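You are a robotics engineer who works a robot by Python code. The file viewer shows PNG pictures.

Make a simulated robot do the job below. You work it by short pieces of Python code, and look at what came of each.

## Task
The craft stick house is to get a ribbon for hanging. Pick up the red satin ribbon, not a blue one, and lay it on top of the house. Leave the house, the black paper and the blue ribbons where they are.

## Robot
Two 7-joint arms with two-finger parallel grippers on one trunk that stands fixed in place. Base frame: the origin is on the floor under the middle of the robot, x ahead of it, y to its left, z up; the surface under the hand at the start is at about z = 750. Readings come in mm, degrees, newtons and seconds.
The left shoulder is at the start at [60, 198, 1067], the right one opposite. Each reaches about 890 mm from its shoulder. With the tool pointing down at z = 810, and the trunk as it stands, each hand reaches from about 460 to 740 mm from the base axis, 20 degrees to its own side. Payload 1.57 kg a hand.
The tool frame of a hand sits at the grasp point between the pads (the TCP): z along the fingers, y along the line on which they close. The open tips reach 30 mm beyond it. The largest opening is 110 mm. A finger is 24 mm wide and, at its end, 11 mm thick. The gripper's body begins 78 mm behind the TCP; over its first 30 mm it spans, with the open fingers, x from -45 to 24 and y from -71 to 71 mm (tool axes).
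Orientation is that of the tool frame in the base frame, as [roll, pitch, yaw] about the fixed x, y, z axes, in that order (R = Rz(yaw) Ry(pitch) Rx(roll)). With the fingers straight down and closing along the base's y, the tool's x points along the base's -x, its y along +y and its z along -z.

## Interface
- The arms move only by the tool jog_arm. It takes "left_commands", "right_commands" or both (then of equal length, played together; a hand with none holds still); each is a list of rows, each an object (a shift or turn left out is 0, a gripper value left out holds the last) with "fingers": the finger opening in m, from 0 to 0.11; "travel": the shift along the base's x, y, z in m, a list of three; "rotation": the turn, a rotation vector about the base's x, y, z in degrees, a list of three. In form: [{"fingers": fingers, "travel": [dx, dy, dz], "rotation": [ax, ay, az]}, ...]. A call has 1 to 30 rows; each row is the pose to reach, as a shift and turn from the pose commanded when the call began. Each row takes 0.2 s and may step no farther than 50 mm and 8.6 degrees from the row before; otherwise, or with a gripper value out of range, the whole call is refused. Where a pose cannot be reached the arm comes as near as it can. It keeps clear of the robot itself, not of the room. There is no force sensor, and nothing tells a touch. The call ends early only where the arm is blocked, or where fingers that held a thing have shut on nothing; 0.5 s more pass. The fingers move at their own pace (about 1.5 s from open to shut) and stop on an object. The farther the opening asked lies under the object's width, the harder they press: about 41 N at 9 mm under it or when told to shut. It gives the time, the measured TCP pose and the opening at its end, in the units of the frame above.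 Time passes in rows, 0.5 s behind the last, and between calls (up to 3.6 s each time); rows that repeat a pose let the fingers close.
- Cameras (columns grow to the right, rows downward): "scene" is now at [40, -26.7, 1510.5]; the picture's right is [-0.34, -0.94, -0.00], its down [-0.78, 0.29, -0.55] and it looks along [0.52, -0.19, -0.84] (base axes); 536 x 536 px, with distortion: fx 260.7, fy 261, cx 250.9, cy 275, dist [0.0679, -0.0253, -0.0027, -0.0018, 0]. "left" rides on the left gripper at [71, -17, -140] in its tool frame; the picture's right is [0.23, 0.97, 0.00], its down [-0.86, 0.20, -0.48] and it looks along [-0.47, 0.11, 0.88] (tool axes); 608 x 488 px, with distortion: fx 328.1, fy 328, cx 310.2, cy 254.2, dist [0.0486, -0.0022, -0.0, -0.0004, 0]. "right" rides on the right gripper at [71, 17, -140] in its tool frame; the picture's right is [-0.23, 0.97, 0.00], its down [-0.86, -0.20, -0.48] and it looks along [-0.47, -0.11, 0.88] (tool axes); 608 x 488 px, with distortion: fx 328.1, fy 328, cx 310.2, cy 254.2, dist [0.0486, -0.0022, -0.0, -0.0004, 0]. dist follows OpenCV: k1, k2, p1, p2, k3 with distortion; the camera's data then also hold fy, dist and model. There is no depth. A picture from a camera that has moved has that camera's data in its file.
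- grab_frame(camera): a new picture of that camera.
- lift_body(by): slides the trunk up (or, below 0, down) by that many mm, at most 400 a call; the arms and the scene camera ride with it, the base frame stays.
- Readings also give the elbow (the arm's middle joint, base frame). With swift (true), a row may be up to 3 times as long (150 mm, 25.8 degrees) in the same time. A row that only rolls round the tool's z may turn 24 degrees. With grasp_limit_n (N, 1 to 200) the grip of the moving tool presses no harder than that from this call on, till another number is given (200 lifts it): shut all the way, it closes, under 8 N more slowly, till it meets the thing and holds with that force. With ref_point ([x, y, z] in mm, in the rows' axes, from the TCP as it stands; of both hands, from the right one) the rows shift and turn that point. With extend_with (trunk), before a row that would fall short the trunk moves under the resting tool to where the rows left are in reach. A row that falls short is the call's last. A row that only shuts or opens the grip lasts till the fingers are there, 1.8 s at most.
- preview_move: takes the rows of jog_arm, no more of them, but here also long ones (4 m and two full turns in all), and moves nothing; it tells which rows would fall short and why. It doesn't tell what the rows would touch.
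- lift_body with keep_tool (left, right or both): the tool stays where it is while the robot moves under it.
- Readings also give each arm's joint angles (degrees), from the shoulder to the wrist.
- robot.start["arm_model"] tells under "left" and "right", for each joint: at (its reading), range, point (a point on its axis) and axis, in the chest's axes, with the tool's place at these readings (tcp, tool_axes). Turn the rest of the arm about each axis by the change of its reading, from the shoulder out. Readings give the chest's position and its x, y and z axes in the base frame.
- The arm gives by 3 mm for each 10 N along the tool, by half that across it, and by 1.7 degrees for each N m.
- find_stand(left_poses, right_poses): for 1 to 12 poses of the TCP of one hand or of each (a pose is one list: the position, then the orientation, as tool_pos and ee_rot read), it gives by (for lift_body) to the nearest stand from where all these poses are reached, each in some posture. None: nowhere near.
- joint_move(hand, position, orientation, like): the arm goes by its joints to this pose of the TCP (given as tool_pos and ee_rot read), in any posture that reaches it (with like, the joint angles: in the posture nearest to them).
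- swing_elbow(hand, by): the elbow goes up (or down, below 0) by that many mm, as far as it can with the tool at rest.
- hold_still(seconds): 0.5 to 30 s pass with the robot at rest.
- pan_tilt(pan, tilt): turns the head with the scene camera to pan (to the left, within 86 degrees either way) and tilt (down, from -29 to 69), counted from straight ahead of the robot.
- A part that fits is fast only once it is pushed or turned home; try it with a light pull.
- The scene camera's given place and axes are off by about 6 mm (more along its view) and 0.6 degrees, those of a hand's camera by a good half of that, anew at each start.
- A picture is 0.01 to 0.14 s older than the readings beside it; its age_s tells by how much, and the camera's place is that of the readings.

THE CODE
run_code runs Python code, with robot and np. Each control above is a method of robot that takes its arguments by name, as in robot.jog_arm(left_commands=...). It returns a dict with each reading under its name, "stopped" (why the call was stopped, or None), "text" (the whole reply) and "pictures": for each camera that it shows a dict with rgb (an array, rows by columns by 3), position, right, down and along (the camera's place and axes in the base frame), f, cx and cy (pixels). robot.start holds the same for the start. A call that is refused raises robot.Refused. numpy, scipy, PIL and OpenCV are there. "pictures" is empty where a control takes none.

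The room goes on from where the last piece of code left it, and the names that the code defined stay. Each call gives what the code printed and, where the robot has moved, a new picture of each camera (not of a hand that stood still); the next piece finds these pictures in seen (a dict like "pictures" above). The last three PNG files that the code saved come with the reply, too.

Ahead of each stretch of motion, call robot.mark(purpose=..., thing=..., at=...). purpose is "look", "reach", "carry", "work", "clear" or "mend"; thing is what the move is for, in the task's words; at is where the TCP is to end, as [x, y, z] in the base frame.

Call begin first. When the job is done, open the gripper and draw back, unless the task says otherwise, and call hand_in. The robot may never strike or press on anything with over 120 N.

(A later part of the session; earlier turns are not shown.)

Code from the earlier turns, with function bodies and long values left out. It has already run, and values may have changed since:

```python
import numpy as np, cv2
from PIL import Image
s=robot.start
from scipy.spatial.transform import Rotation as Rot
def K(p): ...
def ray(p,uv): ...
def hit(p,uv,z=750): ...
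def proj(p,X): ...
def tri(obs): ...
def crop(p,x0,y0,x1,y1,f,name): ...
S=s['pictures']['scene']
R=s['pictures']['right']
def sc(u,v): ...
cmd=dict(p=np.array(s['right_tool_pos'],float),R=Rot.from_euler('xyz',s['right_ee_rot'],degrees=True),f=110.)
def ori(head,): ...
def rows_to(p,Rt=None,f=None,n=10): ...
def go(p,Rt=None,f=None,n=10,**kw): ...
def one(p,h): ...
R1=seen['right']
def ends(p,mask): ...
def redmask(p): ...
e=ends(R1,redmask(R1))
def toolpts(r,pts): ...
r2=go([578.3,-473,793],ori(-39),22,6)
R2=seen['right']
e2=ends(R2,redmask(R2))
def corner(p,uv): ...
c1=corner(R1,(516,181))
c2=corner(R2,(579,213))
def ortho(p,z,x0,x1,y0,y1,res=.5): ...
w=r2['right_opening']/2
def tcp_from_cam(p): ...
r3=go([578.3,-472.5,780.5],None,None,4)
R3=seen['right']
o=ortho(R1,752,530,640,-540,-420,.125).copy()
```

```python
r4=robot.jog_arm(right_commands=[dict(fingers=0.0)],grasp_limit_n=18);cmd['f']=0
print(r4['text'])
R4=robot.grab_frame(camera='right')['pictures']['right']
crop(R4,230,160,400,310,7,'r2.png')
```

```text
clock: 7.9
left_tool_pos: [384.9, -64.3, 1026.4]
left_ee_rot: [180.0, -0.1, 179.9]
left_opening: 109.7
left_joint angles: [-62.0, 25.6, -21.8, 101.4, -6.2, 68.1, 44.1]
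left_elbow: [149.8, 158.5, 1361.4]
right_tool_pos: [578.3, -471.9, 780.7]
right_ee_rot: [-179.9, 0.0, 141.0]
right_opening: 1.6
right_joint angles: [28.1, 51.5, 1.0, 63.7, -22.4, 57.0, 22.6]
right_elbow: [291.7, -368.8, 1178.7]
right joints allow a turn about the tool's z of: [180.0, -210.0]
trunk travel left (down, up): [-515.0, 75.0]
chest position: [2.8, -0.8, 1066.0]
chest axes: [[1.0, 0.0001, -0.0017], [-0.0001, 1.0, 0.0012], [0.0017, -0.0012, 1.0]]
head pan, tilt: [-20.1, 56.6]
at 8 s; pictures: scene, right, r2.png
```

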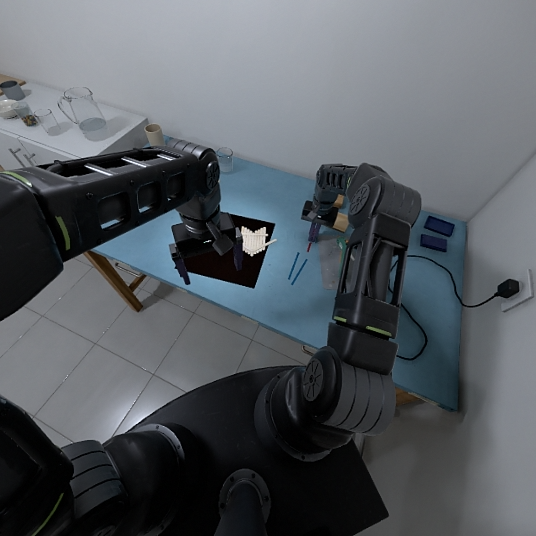

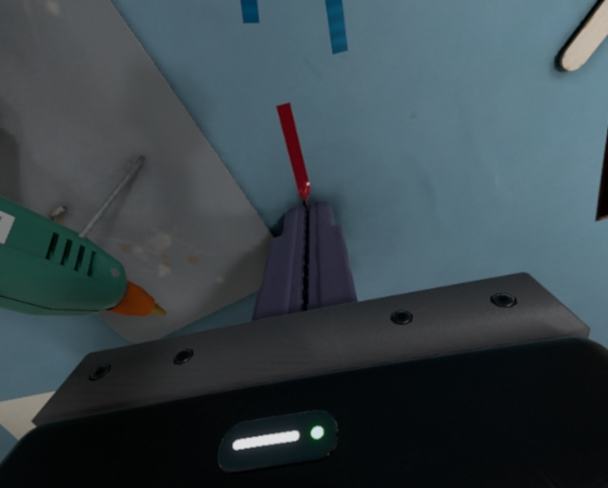

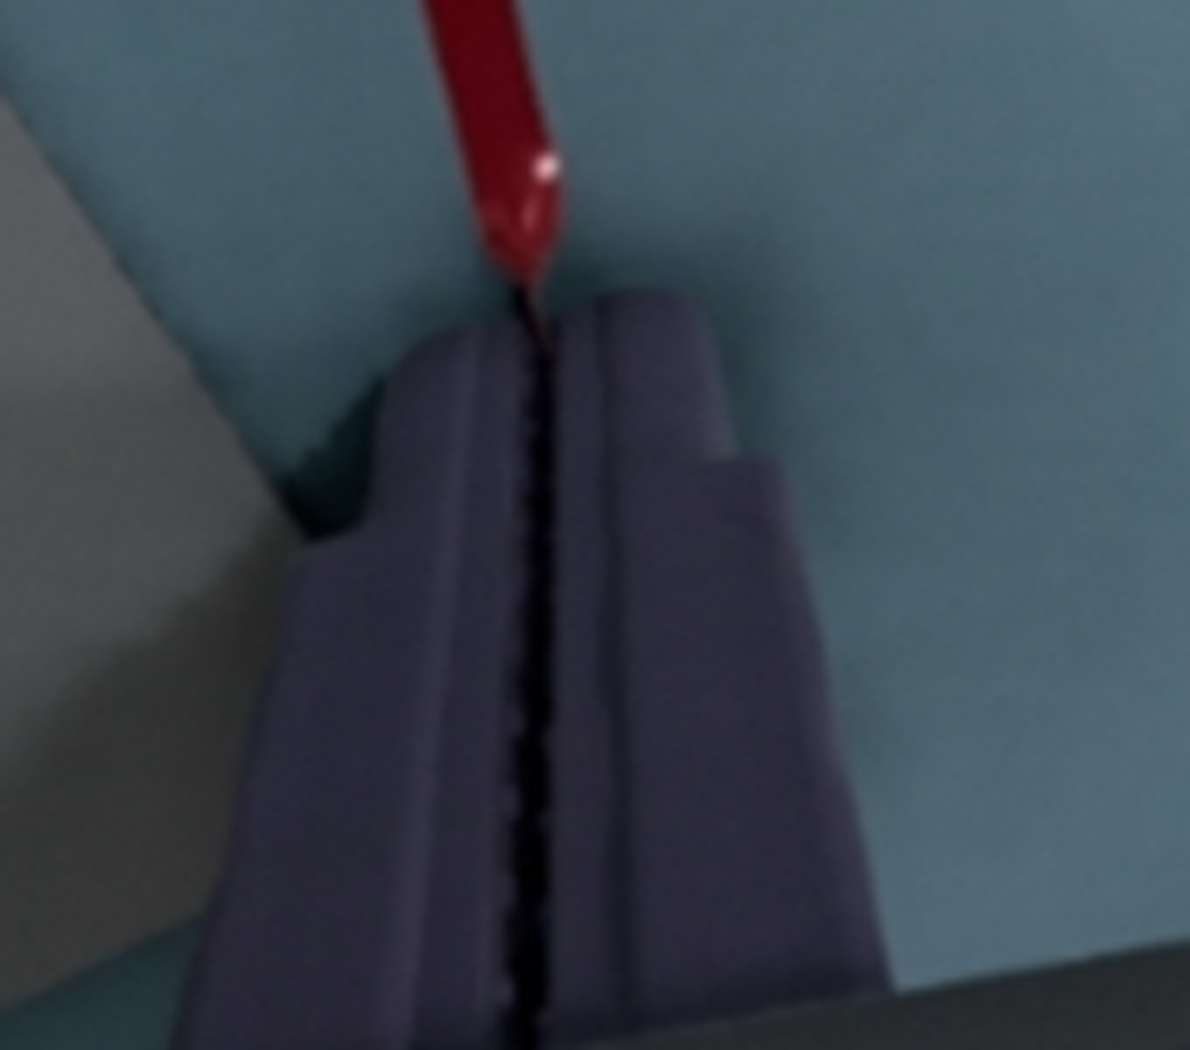

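```python
robot.mark(purpose="carry",thing="red satin ribbon",at=[640,-260,790])
r5=go([580,-468,862],None,None,7)
R5=robot.grab_frame(camera='right')['pictures']['right'];S5=robot.grab_frame(camera='scene')['pictures']['scene'];L5=robot.grab_frame(camera='left')['pictures']['left']
crop(R5,220,70,400,270,5,'r2.png');crop(S5,270,190,360,290,10,'s.png');Image.fromarray(L5['rgb']).save('l.png')
```

```text
clock: 9.8
left_tool_pos: [385.0, -64.4, 1026.3]
left_ee_rot: [180.0, -0.1, 179.9]
left_opening: 109.7
left_joint angles: [-62.0, 25.6, -21.8, 101.4, -6.2, 68.1, 44.1]
left_elbow: [149.8, 158.5, 1361.4]
right_tool_pos: [581.5, -468.1, 862.3]
right_ee_rot: [-179.9, 0.0, 141.1]
right_opening: 1.6
right_joint angles: [26.6, 44.1, 3.5, 63.5, -22.9, 65.5, 23.1]
right_elbow: [276.4, -363.5, 1216.0]
right joints allow a turn about the tool's z of: [180.0, -210.0]
trunk travel left (down, up): [-515.0, 75.0]
chest position: [2.8, -0.9, 1065.9]
chest axes: [[1.0, 0.0, -0.0018], [0.0, 1.0, 0.0013], [0.0018, -0.0013, 1.0]]
head pan, tilt: [-20.1, 56.6]
at 12 s; pictures: scene, right, r2.png, s.png, l.png
```

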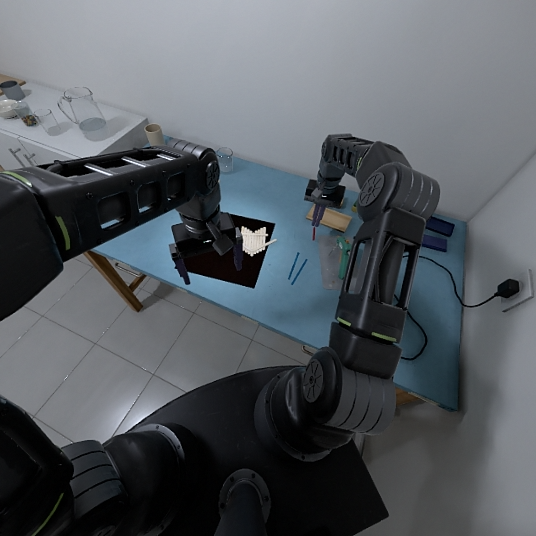

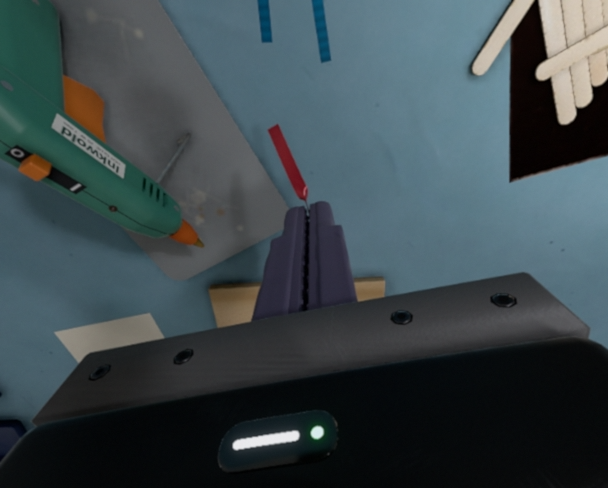

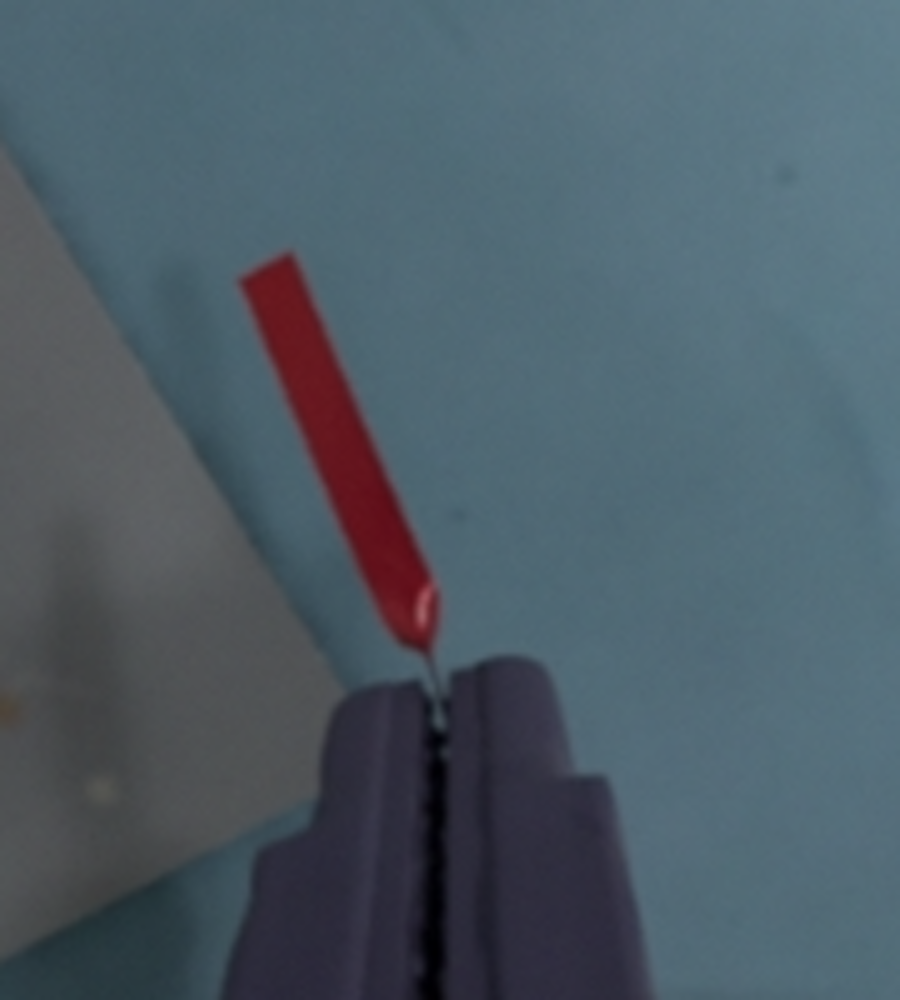

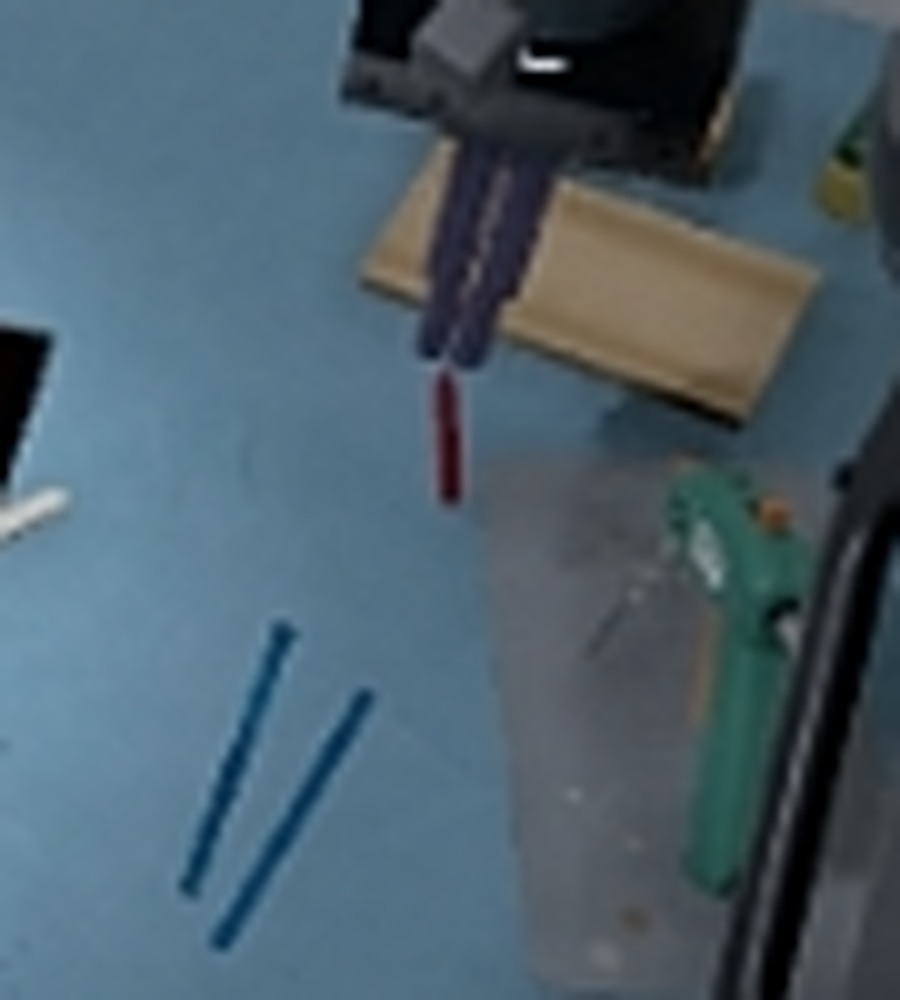

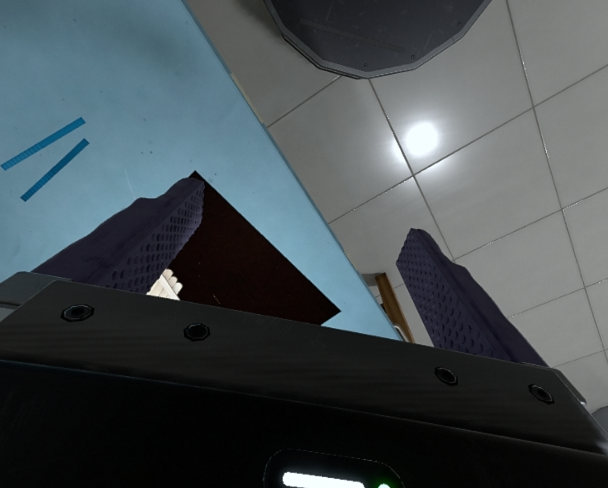

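```python
X,err=tri([(R5,(273,123)),(S5,(270+450/10-.45,190+504/10-.45))]);print(X,err)
Rm=Rot.from_euler('xyz',r5['right_ee_rot'],degrees=True)
o,d=ray(R5,(273,123))
for t in range(170,230,10):
    q=Rm.inv().apply(o+d*t-r5['right_tool_pos']);print(t,q,np.linalg.norm(q-[0,0,27]))
a=ortho(S5,754,540,780,-400,-140,.3);b=ortho(R5,754,540,780,-400,-140,.3);c=ortho(L5,754,540,780,-400,-140,.3)
def grid(a):
    a=a.copy()
    for x in range(550,780,50):
        v=int((780-x)/.3);cv2.line(a,(0,v),(a.shape[1],v),(0,255,0),1);cv2.putText(a,str(x),(2,v-3),0,.5,(255,255,0))
    for y in range(-400,-140,50):
        u=int((-140-y)/.3);cv2.line(a,(u,0),(u,a.shape[0]),(0,255,0),1);cv2.putText(a,str(y),(u+2,14),0,.5,(255,255,0))
    return a
Image.fromarray(grid(a)).save('a.png');Image.fromarray(grid(b)).save('b.png');Image.fromarray(grid(c)).save('c.png')
```

```text
[ 532.8 -442.5  812.5] [1.2, 1.2]
170 [56.3 -6.5 27.5] 56.67520052857301
180 [55.4 -7.7 37.4] 56.858010196081736
190 [54.4 -9.  47.3] 58.76723825365209
200 [ 53.5 -10.3  57.1] 62.244222707535606
210 [ 52.5 -11.6  67. ] 67.04549372604443
220 [ 51.6 -12.9  76.9] 72.90989780182686
at 12 s; pictures: a.png, b.png, c.png
```

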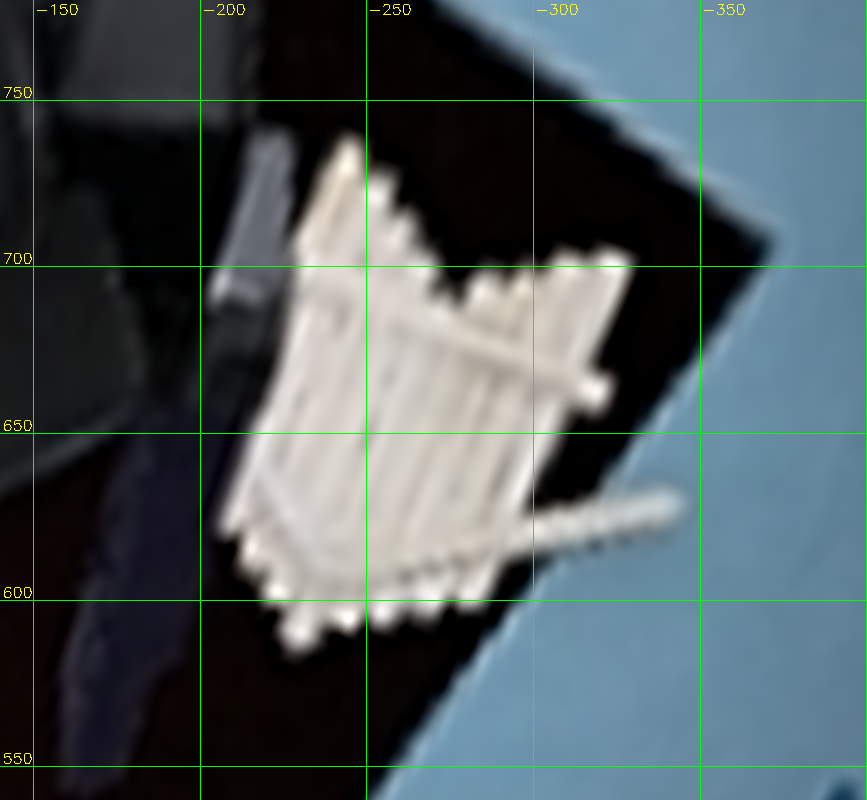

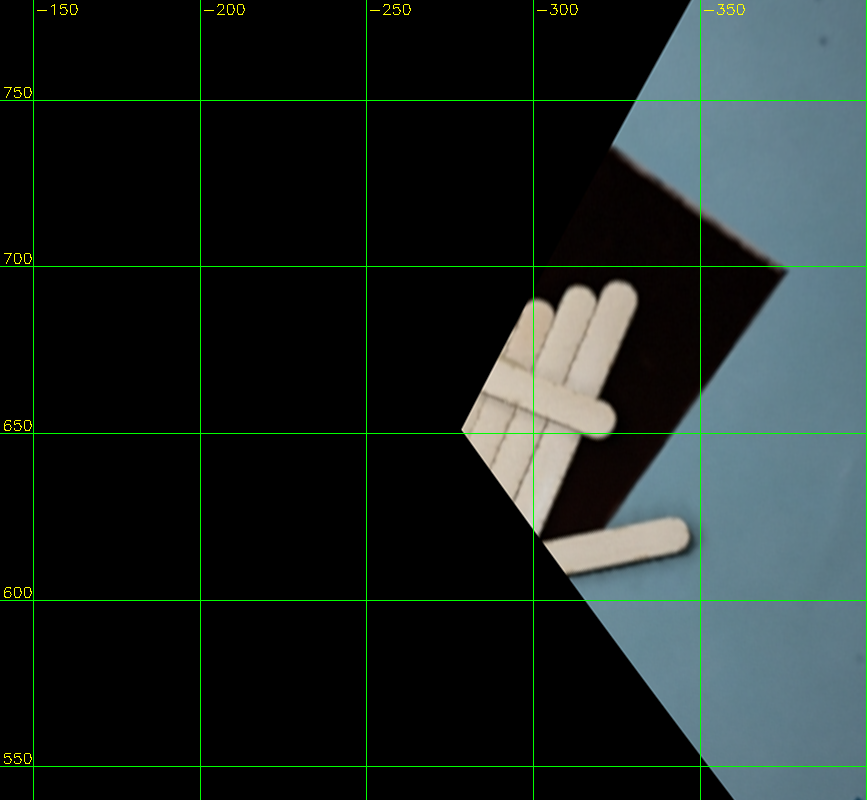

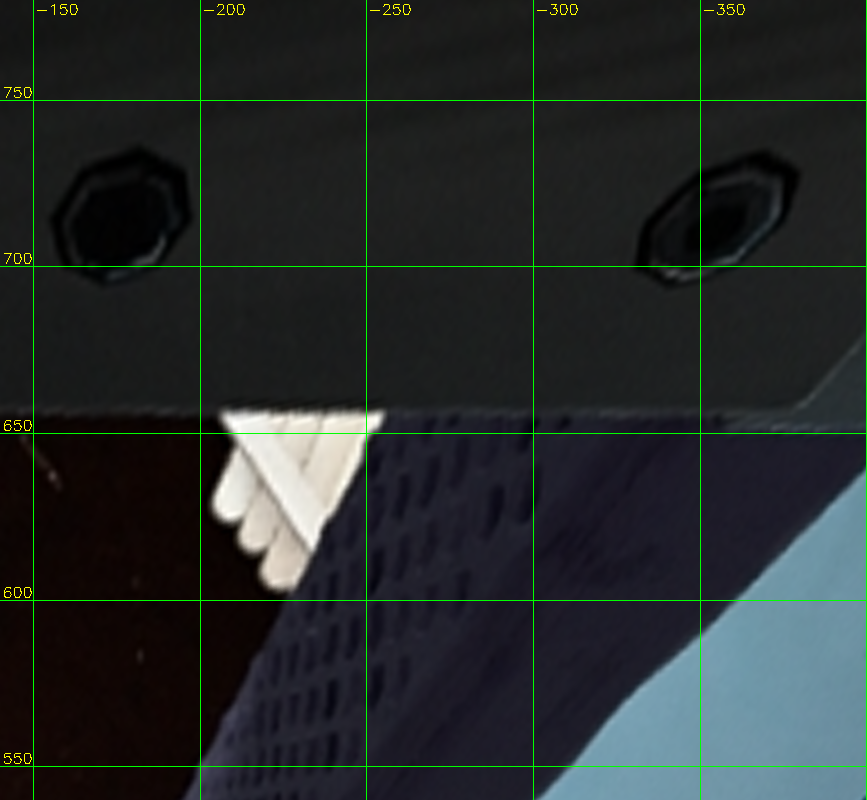

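```python
r6=go([637,-270,845],ori(-36),None,11)
R6=robot.grab_frame(camera='right')['pictures']['right'];S6=robot.grab_frame(camera='scene')['pictures']['scene']
Image.fromarray(grid(ortho(R6,754,540,780,-400,-140,.3))).save('b.png')
```

```text
clock: 15.6
left_tool_pos: [384.9, -64.7, 1026.7]
left_ee_rot: [180.0, -0.1, 179.9]
left_opening: 109.7
left_joint angles: [-62.1, 25.6, -21.8, 101.3, -6.2, 68.2, 44.2]
left_elbow: [149.8, 158.5, 1361.4]
right_tool_pos: [636.8, -270.3, 845.3]
right_ee_rot: [-180.0, -0.1, 144.0]
right_opening: 1.6
right_joint angles: [7.4, 51.4, 2.9, 65.3, -25.0, 63.7, 41.7]
right_elbow: [319.1, -282.7, 1211.1]
right joints allow a turn about the tool's z of: [160.0, -230.0]
trunk travel left (down, up): [-515.0, 75.0]
chest position: [3.0, -0.4, 1065.9]
chest axes: [[1.0, 0.0, -0.002], [0.0, 1.0, 0.0008], [0.002, -0.0008, 1.0]]
head pan, tilt: [-20.1, 56.6]
at 17 s; pictures: scene, right, b.png
```

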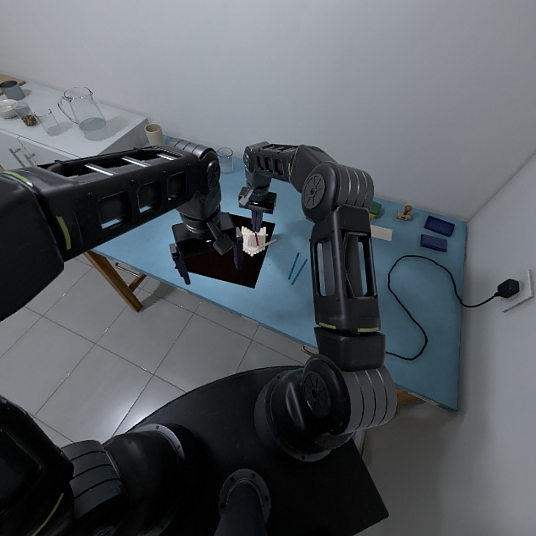

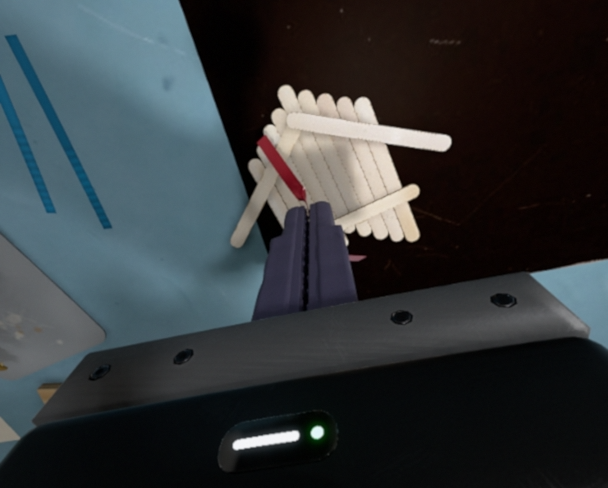

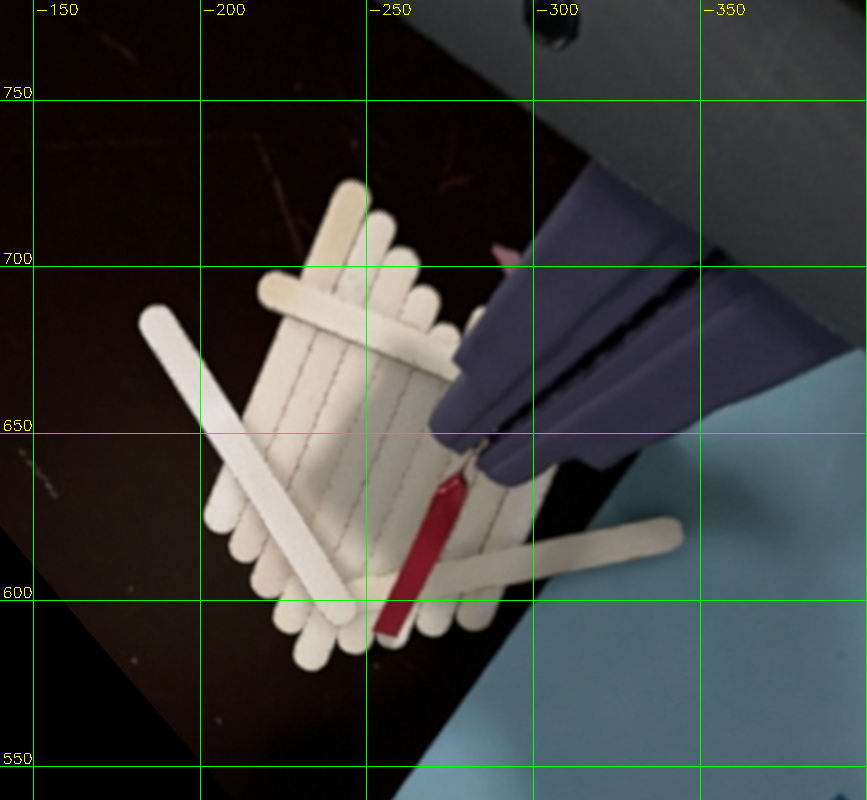

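```python
R6=robot.grab_frame(camera='right')['pictures']['right'];S6=robot.grab_frame(camera='scene')['pictures']['scene'];L6=robot.grab_frame(camera='left')['pictures']['left']
crop(R6,210,70,460,300,4,'r2.png');crop(S6,225,200,295,270,14,'s.png');crop(L6,0,170,260,330,4,'l.png')
```

```text
at 22 s; pictures: r2.png, s.png, l.png
```

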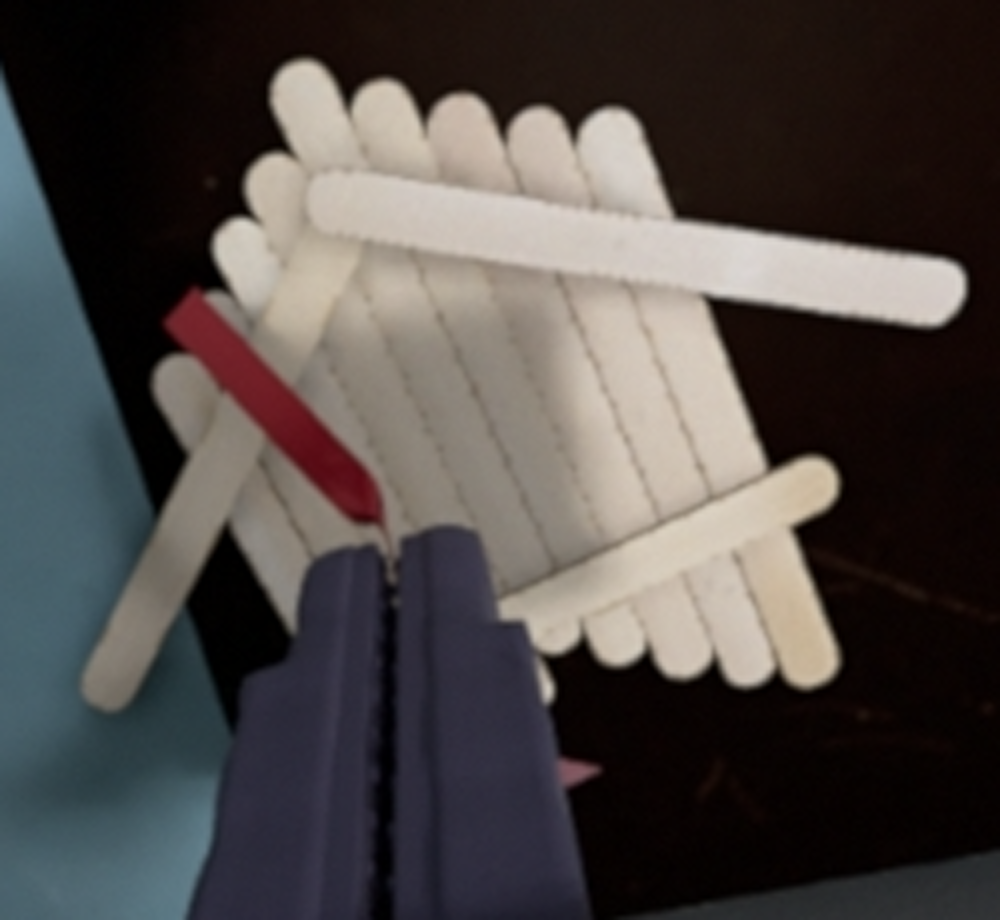

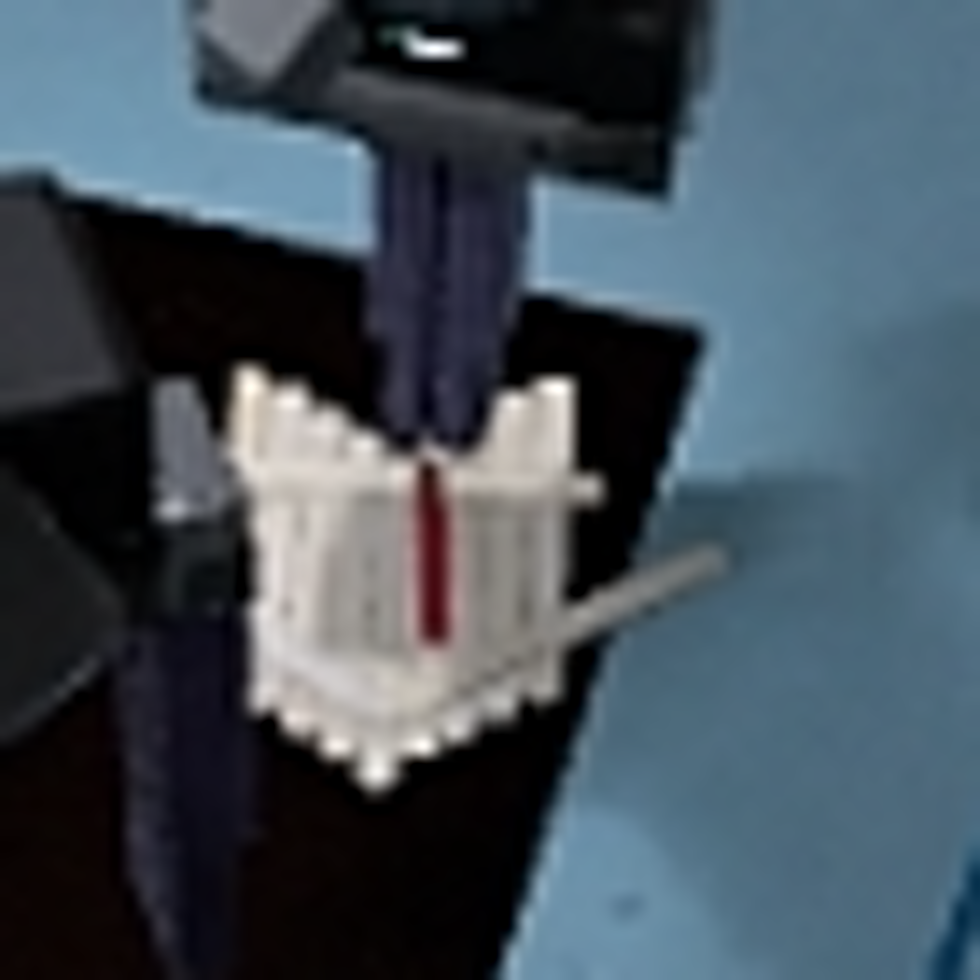

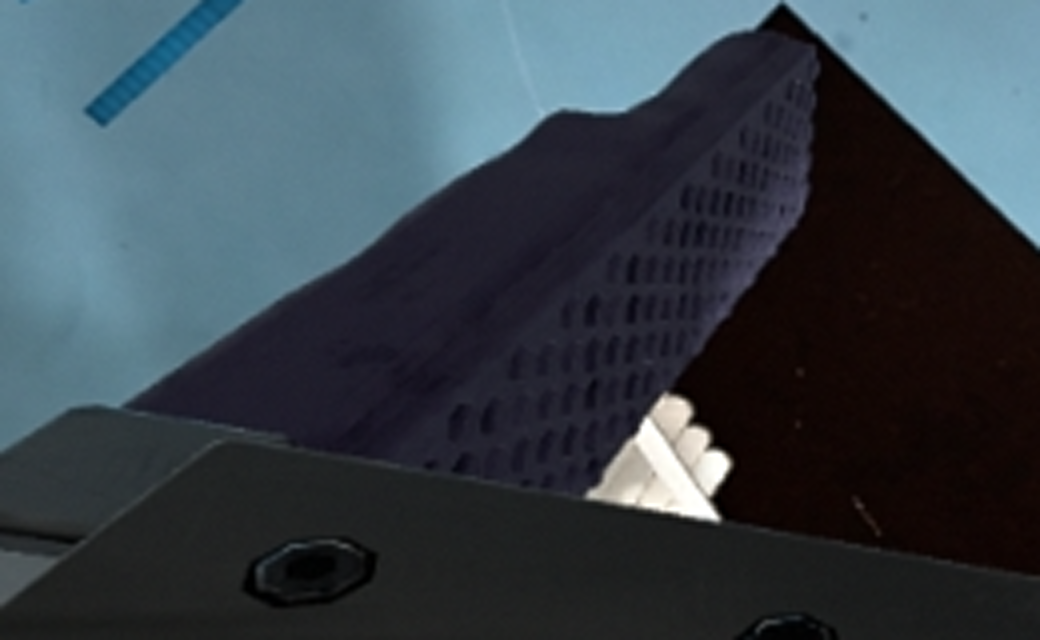

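```python
R7=robot.grab_frame(camera='right')['pictures']['right']
crop(R7,210,70,460,300,4,'r2.png')
Rm=Rot.from_euler('xyz',r6['right_ee_rot'],degrees=True)
ne=(210+180/4-.4,70+303/4-.4);fe=(210+585/4-.4,70+778/4-.4)
X,err=tri([(R6,ne),(S6,(225+435/14-.46,200+648/14-.46))]);print(X,err,Rm.inv().apply(X-r6['right_tool_pos']))
for uv,rg in ((ne,range(180,230,10)),(fe,range(200,260,10))):
    o,d=ray(R6,uv)
    for t in rg:
        q=Rm.inv().apply(o+d*t-r6['right_tool_pos']);print(t,o+d*t,q,round(np.linalg.norm(q-[0,0,27]),1))
# heights
print('roof end',tri([(R5,(479,68)),(R6,(237,241))]))
print('blue far',tri([(R5,(325,61)),(R6,(108,228))]),tri([(R5,(266.5,42)),(R6,(51.5,212))]))
```

```text
[ 588.5 -252.   801.6] [7.5, 7.5] [ 49.7 -13.5  43.8]
180 [ 588.  -257.1  812. ] [ 47.2 -18.   33.3] 50.9
190 [ 587.9 -259.5  802.3] [ 45.8 -19.9  43.1] 52.5
200 [ 587.9 -261.8  792.6] [ 44.5 -21.9  52.8] 55.9
210 [ 587.8 -264.2  782.9] [ 43.1 -23.8  62.5] 60.7
220 [ 587.8 -266.6  773.2] [ 41.7 -25.8  72.2] 66.7
200 [ 674.9 -272.   815.6] [-31.8  21.   29.6] 38.2
210 [ 679.1 -274.8  807.1] [-37.   21.2  38.2] 44.1
220 [ 683.4 -277.7  798.5] [-42.2  21.4  46.7] 51.2
230 [ 687.7 -280.6  789.9] [-47.3  21.6  55.3] 59.2
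240 [ 692.  -283.5  781.4] [-52.5  21.8  63.8] 67.7
250 [ 696.3 -286.4  772.8] [-57.7  22.   72.4] 76.6
roof end (array([ 621.1, -341.6,  749.8]), [0.5, 0.5])
blue far (array([ 538.7, -399.6,  746.7]), [0.0, 0.0]) (array([ 501.9, -414.8,  746.2]), [0.3, 0.3])
at 22 s; pictures: r2.png
```

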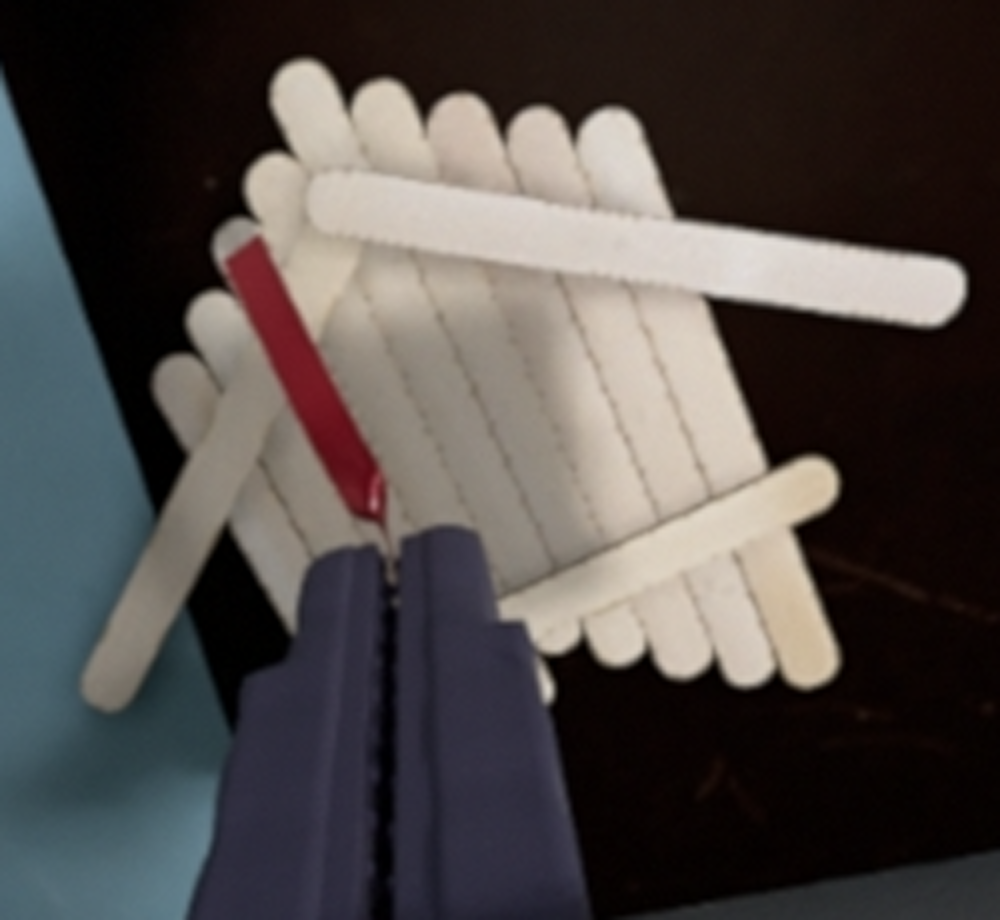

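```python
robot.mark(purpose="carry",thing="red satin ribbon",at=[637,-271,786])
r7=go([637,-271,786],ori(-45),None,10)
R8=robot.grab_frame(camera='right')['pictures']['right'];S8=robot.grab_frame(camera='scene')['pictures']['scene']
crop(R8,190,70,470,320,4,'r2.png');crop(S8,225,200,295,270,14,'s.png')
Image.fromarray(grid(ortho(R8,752,540,780,-400,-140,.3))).save('b.png')
```

```text
clock: 24.3
left_tool_pos: [384.9, -64.7, 1026.7]
left_ee_rot: [180.0, -0.1, 179.9]
left_opening: 109.7
left_joint angles: [-62.1, 25.6, -21.8, 101.2, -6.2, 68.3, 44.2]
left_elbow: [149.8, 158.5, 1361.4]
right_tool_pos: [636.9, -268.4, 786.3]
right_ee_rot: [180.0, -0.1, 135.1]
right_opening: 1.6
right_joint angles: [8.9, 57.0, 2.1, 64.9, -25.7, 58.0, 51.0]
right_elbow: [338.2, -283.8, 1182.3]
right joints allow a turn about the tool's z of: [150.0, -240.0]
trunk travel left (down, up): [-515.0, 75.0]
chest position: [2.0, 0.3, 1065.7]
chest axes: [[1.0, 0.0, -0.002], [0.0, 1.0, 0.0008], [0.002, -0.0008, 1.0]]
head pan, tilt: [-20.1, 56.6]
at 24 s; pictures: scene, right, r2.png, s.png, b.png
```

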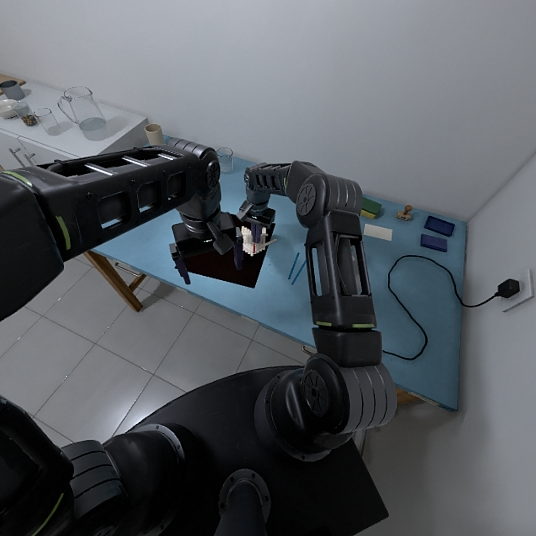

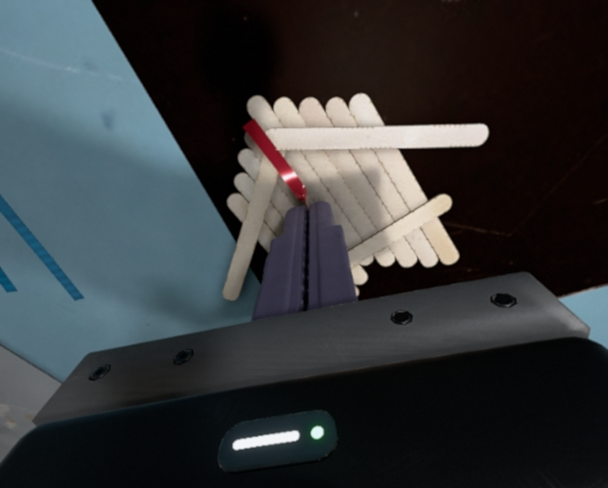

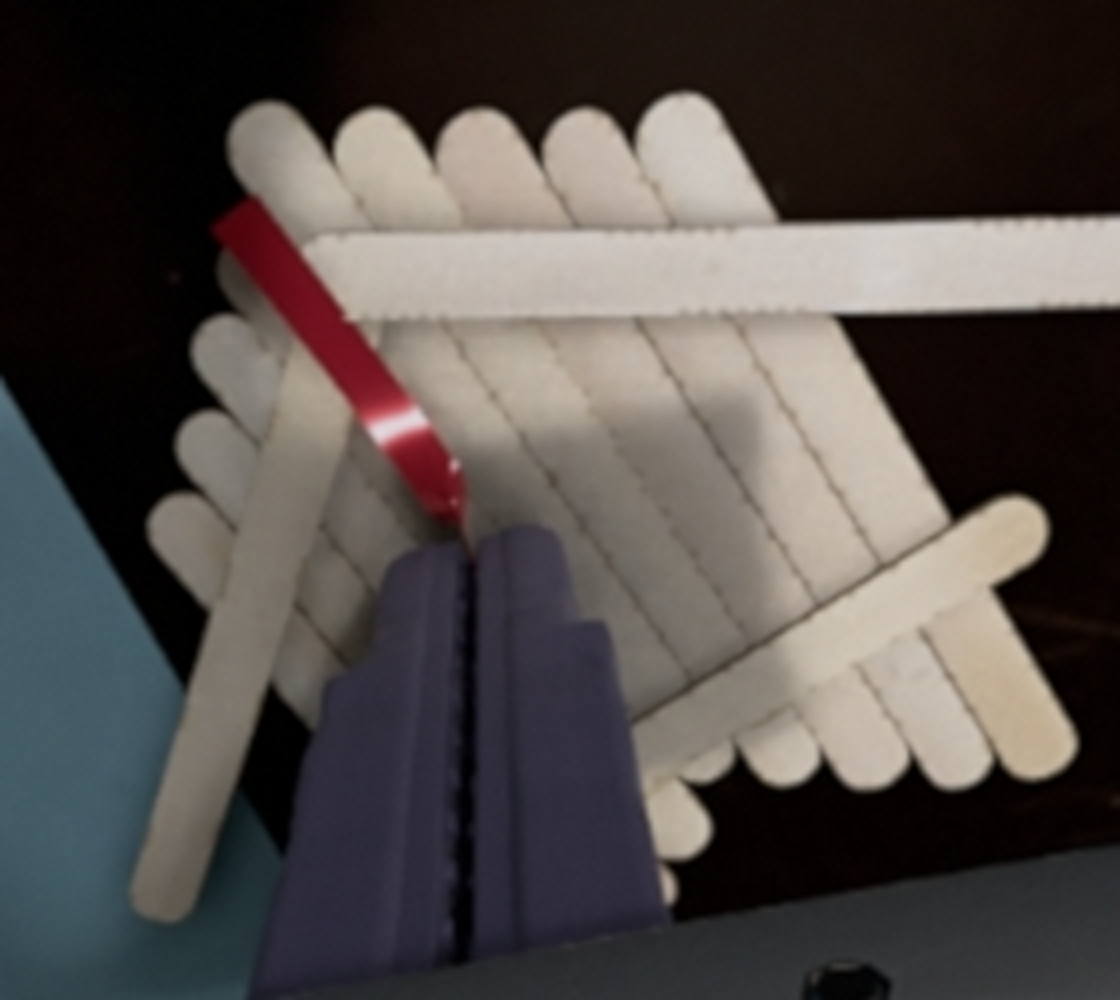

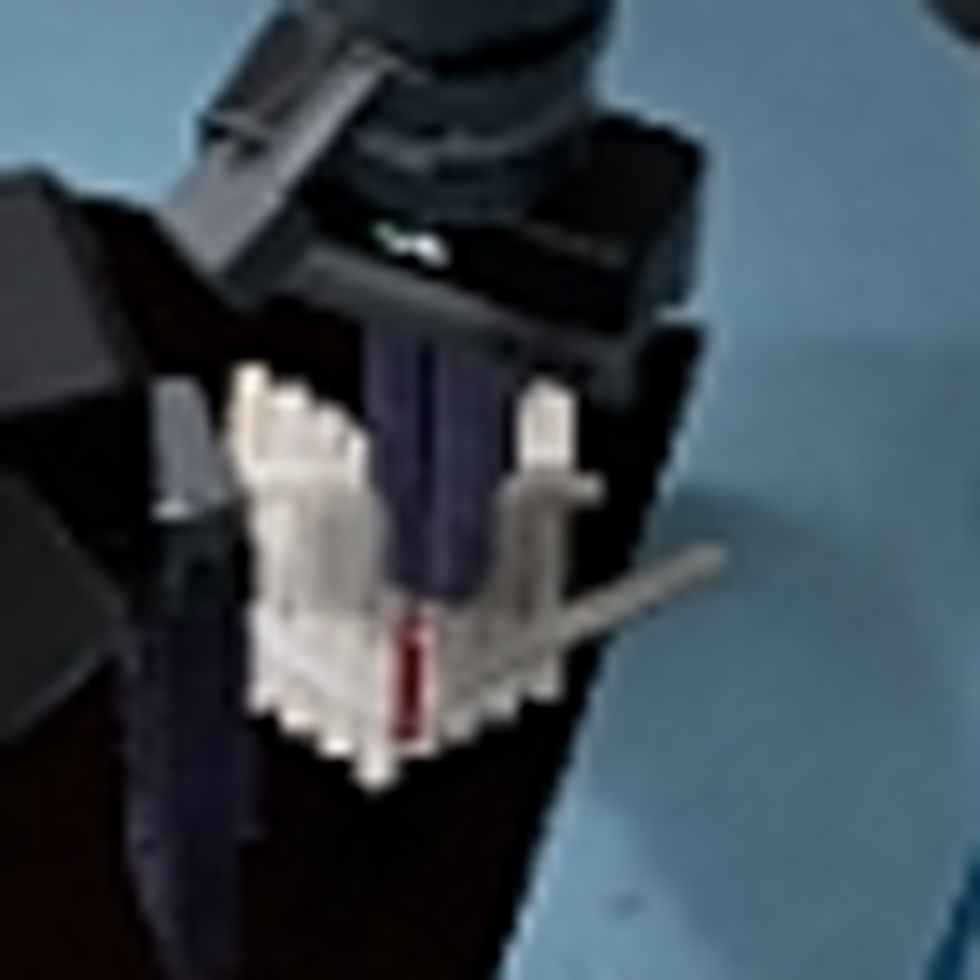

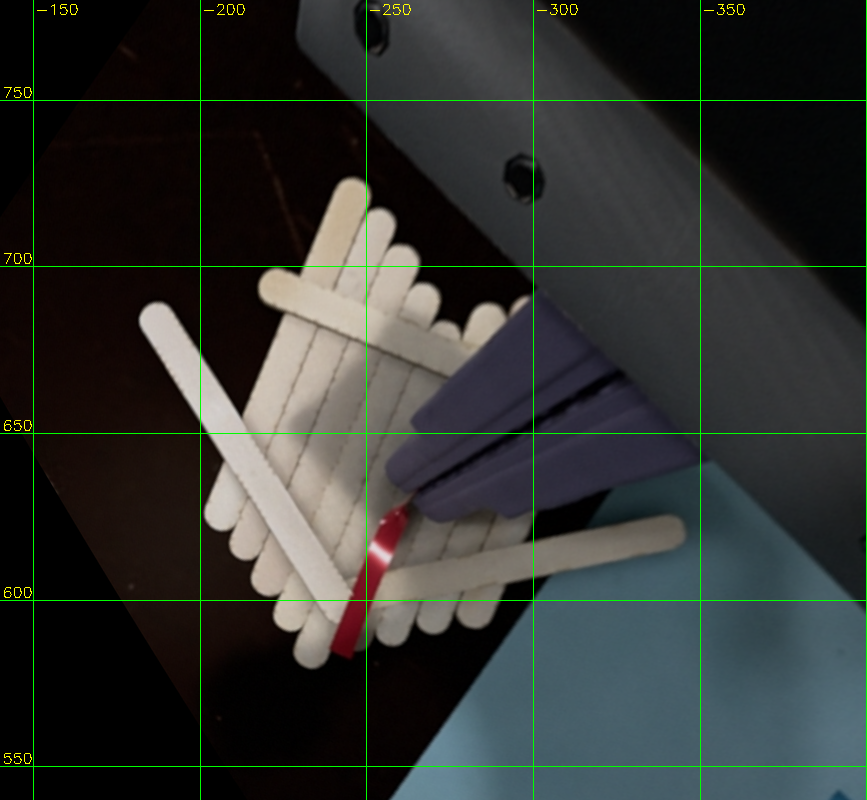

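```python
robot.mark(purpose="clear",thing="red satin ribbon",at=[625,-290,900])
r8=robot.jog_arm(right_commands=[dict(fingers=0.03)]);cmd['f']=30
print(r8['text'])
R9=robot.grab_frame(camera='right')['pictures']['right']
crop(R9,190,70,470,320,4,'r2.png')
```

```text
clock: 25.2
left_tool_pos: [384.9, -64.7, 1026.7]
left_ee_rot: [180.0, -0.1, 179.9]
left_opening: 109.7
left_joint angles: [-62.1, 25.6, -21.8, 101.2, -6.2, 68.3, 44.2]
left_elbow: [149.8, 158.5, 1361.4]
right_tool_pos: [636.9, -268.8, 786.2]
right_ee_rot: [180.0, -0.2, 135.1]
right_opening: 30.4
right_joint angles: [9.0, 57.1, 2.1, 64.8, -25.7, 58.1, 50.9]
right_elbow: [335.5, -284.9, 1177.7]
right joints allow a turn about the tool's z of: [150.0, -240.0]
trunk travel left (down, up): [-515.0, 75.0]
chest position: [2.0, 0.3, 1065.7]
chest axes: [[1.0, 0.0, -0.002], [0.0, 1.0, 0.0008], [0.002, -0.0008, 1.0]]
head pan, tilt: [-20.1, 56.6]
at 25 s; pictures: scene, right, r2.png
```

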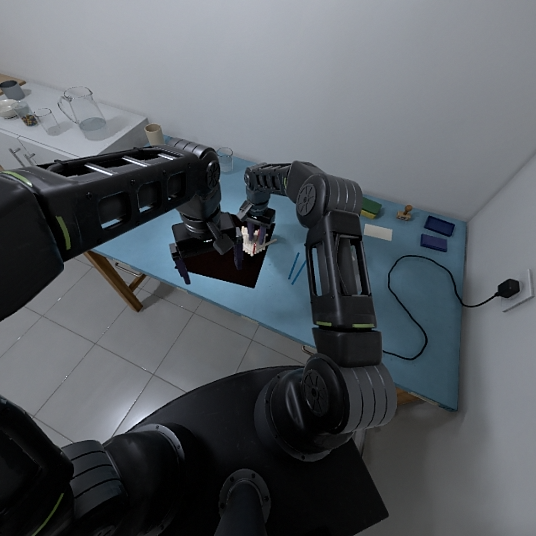

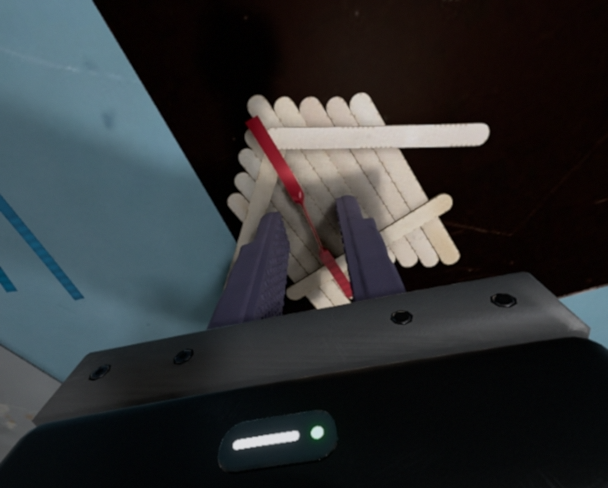

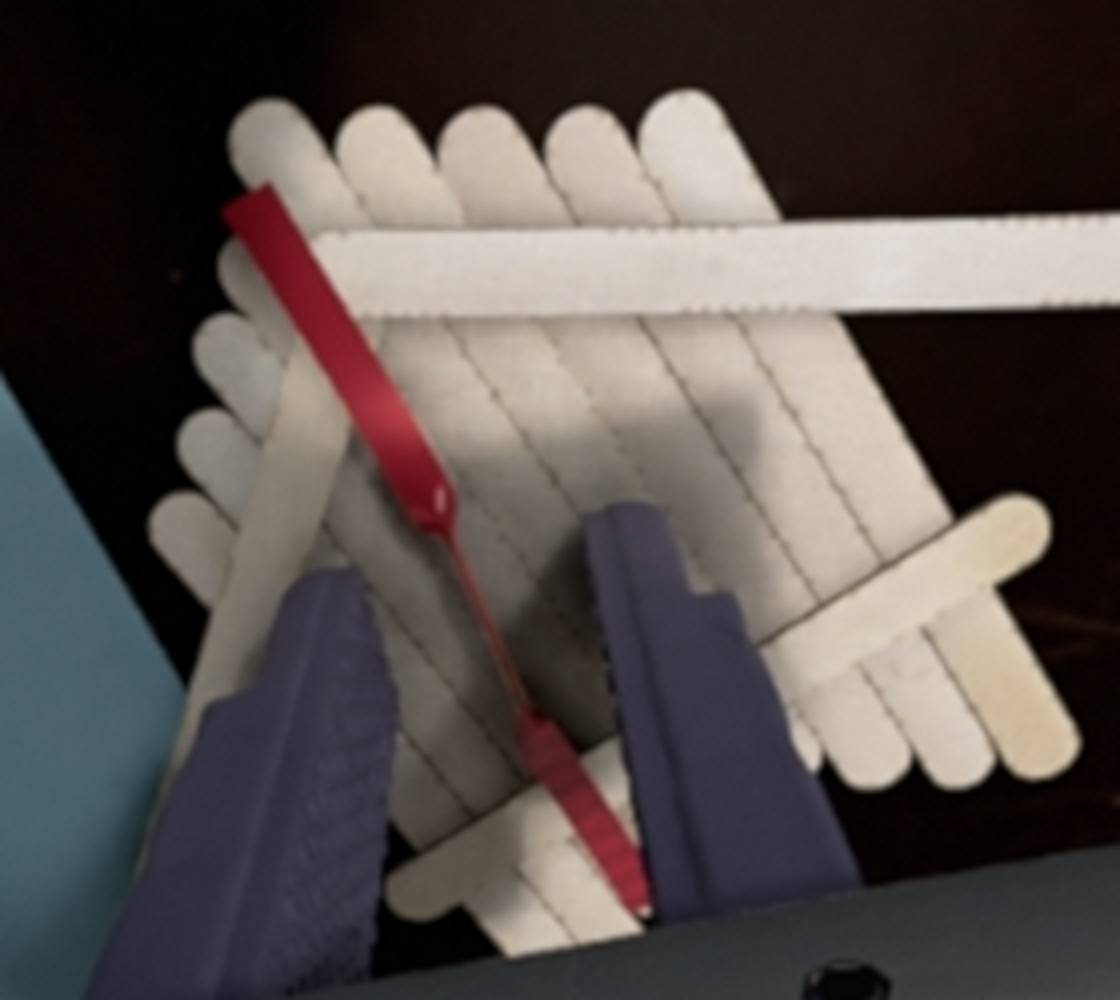

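```python
robot.mark(purpose="clear",thing="red satin ribbon",at=[632,-271,900])
rows=rows_to([632,-271,900],None,None,8)
for i,r in enumerate(rows):
    if i>=2: r['fingers']=0.09
r9=robot.jog_arm(right_commands=rows);cmd['p']=np.array([632,-271,900.]);print(r9['text'])
R10=robot.grab_frame(camera='right')['pictures']['right'];S10=robot.grab_frame(camera='scene')['pictures']['scene']
crop(R10,220,60,450,260,5,'r2.png')
Image.fromarray(grid(ortho(R10,752,540,780,-400,-140,.3))).save('b.png')
Image.fromarray(cv2.resize(np.vstack([S['rgb'][200:295,180:370],S10['rgb'][200:295,180:370]]),None,fx=6,fy=6,interpolation=cv2.INTER_CUBIC)).save('s.png')
```

```text
clock: 27.3
left_tool_pos: [385.0, -64.7, 1026.6]
left_ee_rot: [180.0, -0.1, 179.9]
left_opening: 109.7
left_joint angles: [-62.1, 25.6, -21.8, 101.2, -6.2, 68.3, 44.2]
left_elbow: [149.8, 158.5, 1361.4]
right_tool_pos: [632.5, -269.9, 900.8]
right_ee_rot: [-179.8, 0.0, 135.0]
right_opening: 89.6
right_joint angles: [5.3, 46.4, 2.6, 65.0, -23.7, 69.1, 50.1]
right_elbow: [305.2, -281.6, 1234.4]
right joints allow a turn about the tool's z of: [150.0, -230.0]
trunk travel left (down, up): [-515.0, 75.0]
chest position: [2.0, 0.4, 1065.7]
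chest axes: [[1.0, 0.0, -0.0019], [0.0, 1.0, 0.0008], [0.0019, -0.0008, 1.0]]
head pan, tilt: [-20.1, 56.6]
at 27 s; pictures: scene, right, r2.png, b.png, s.png
```

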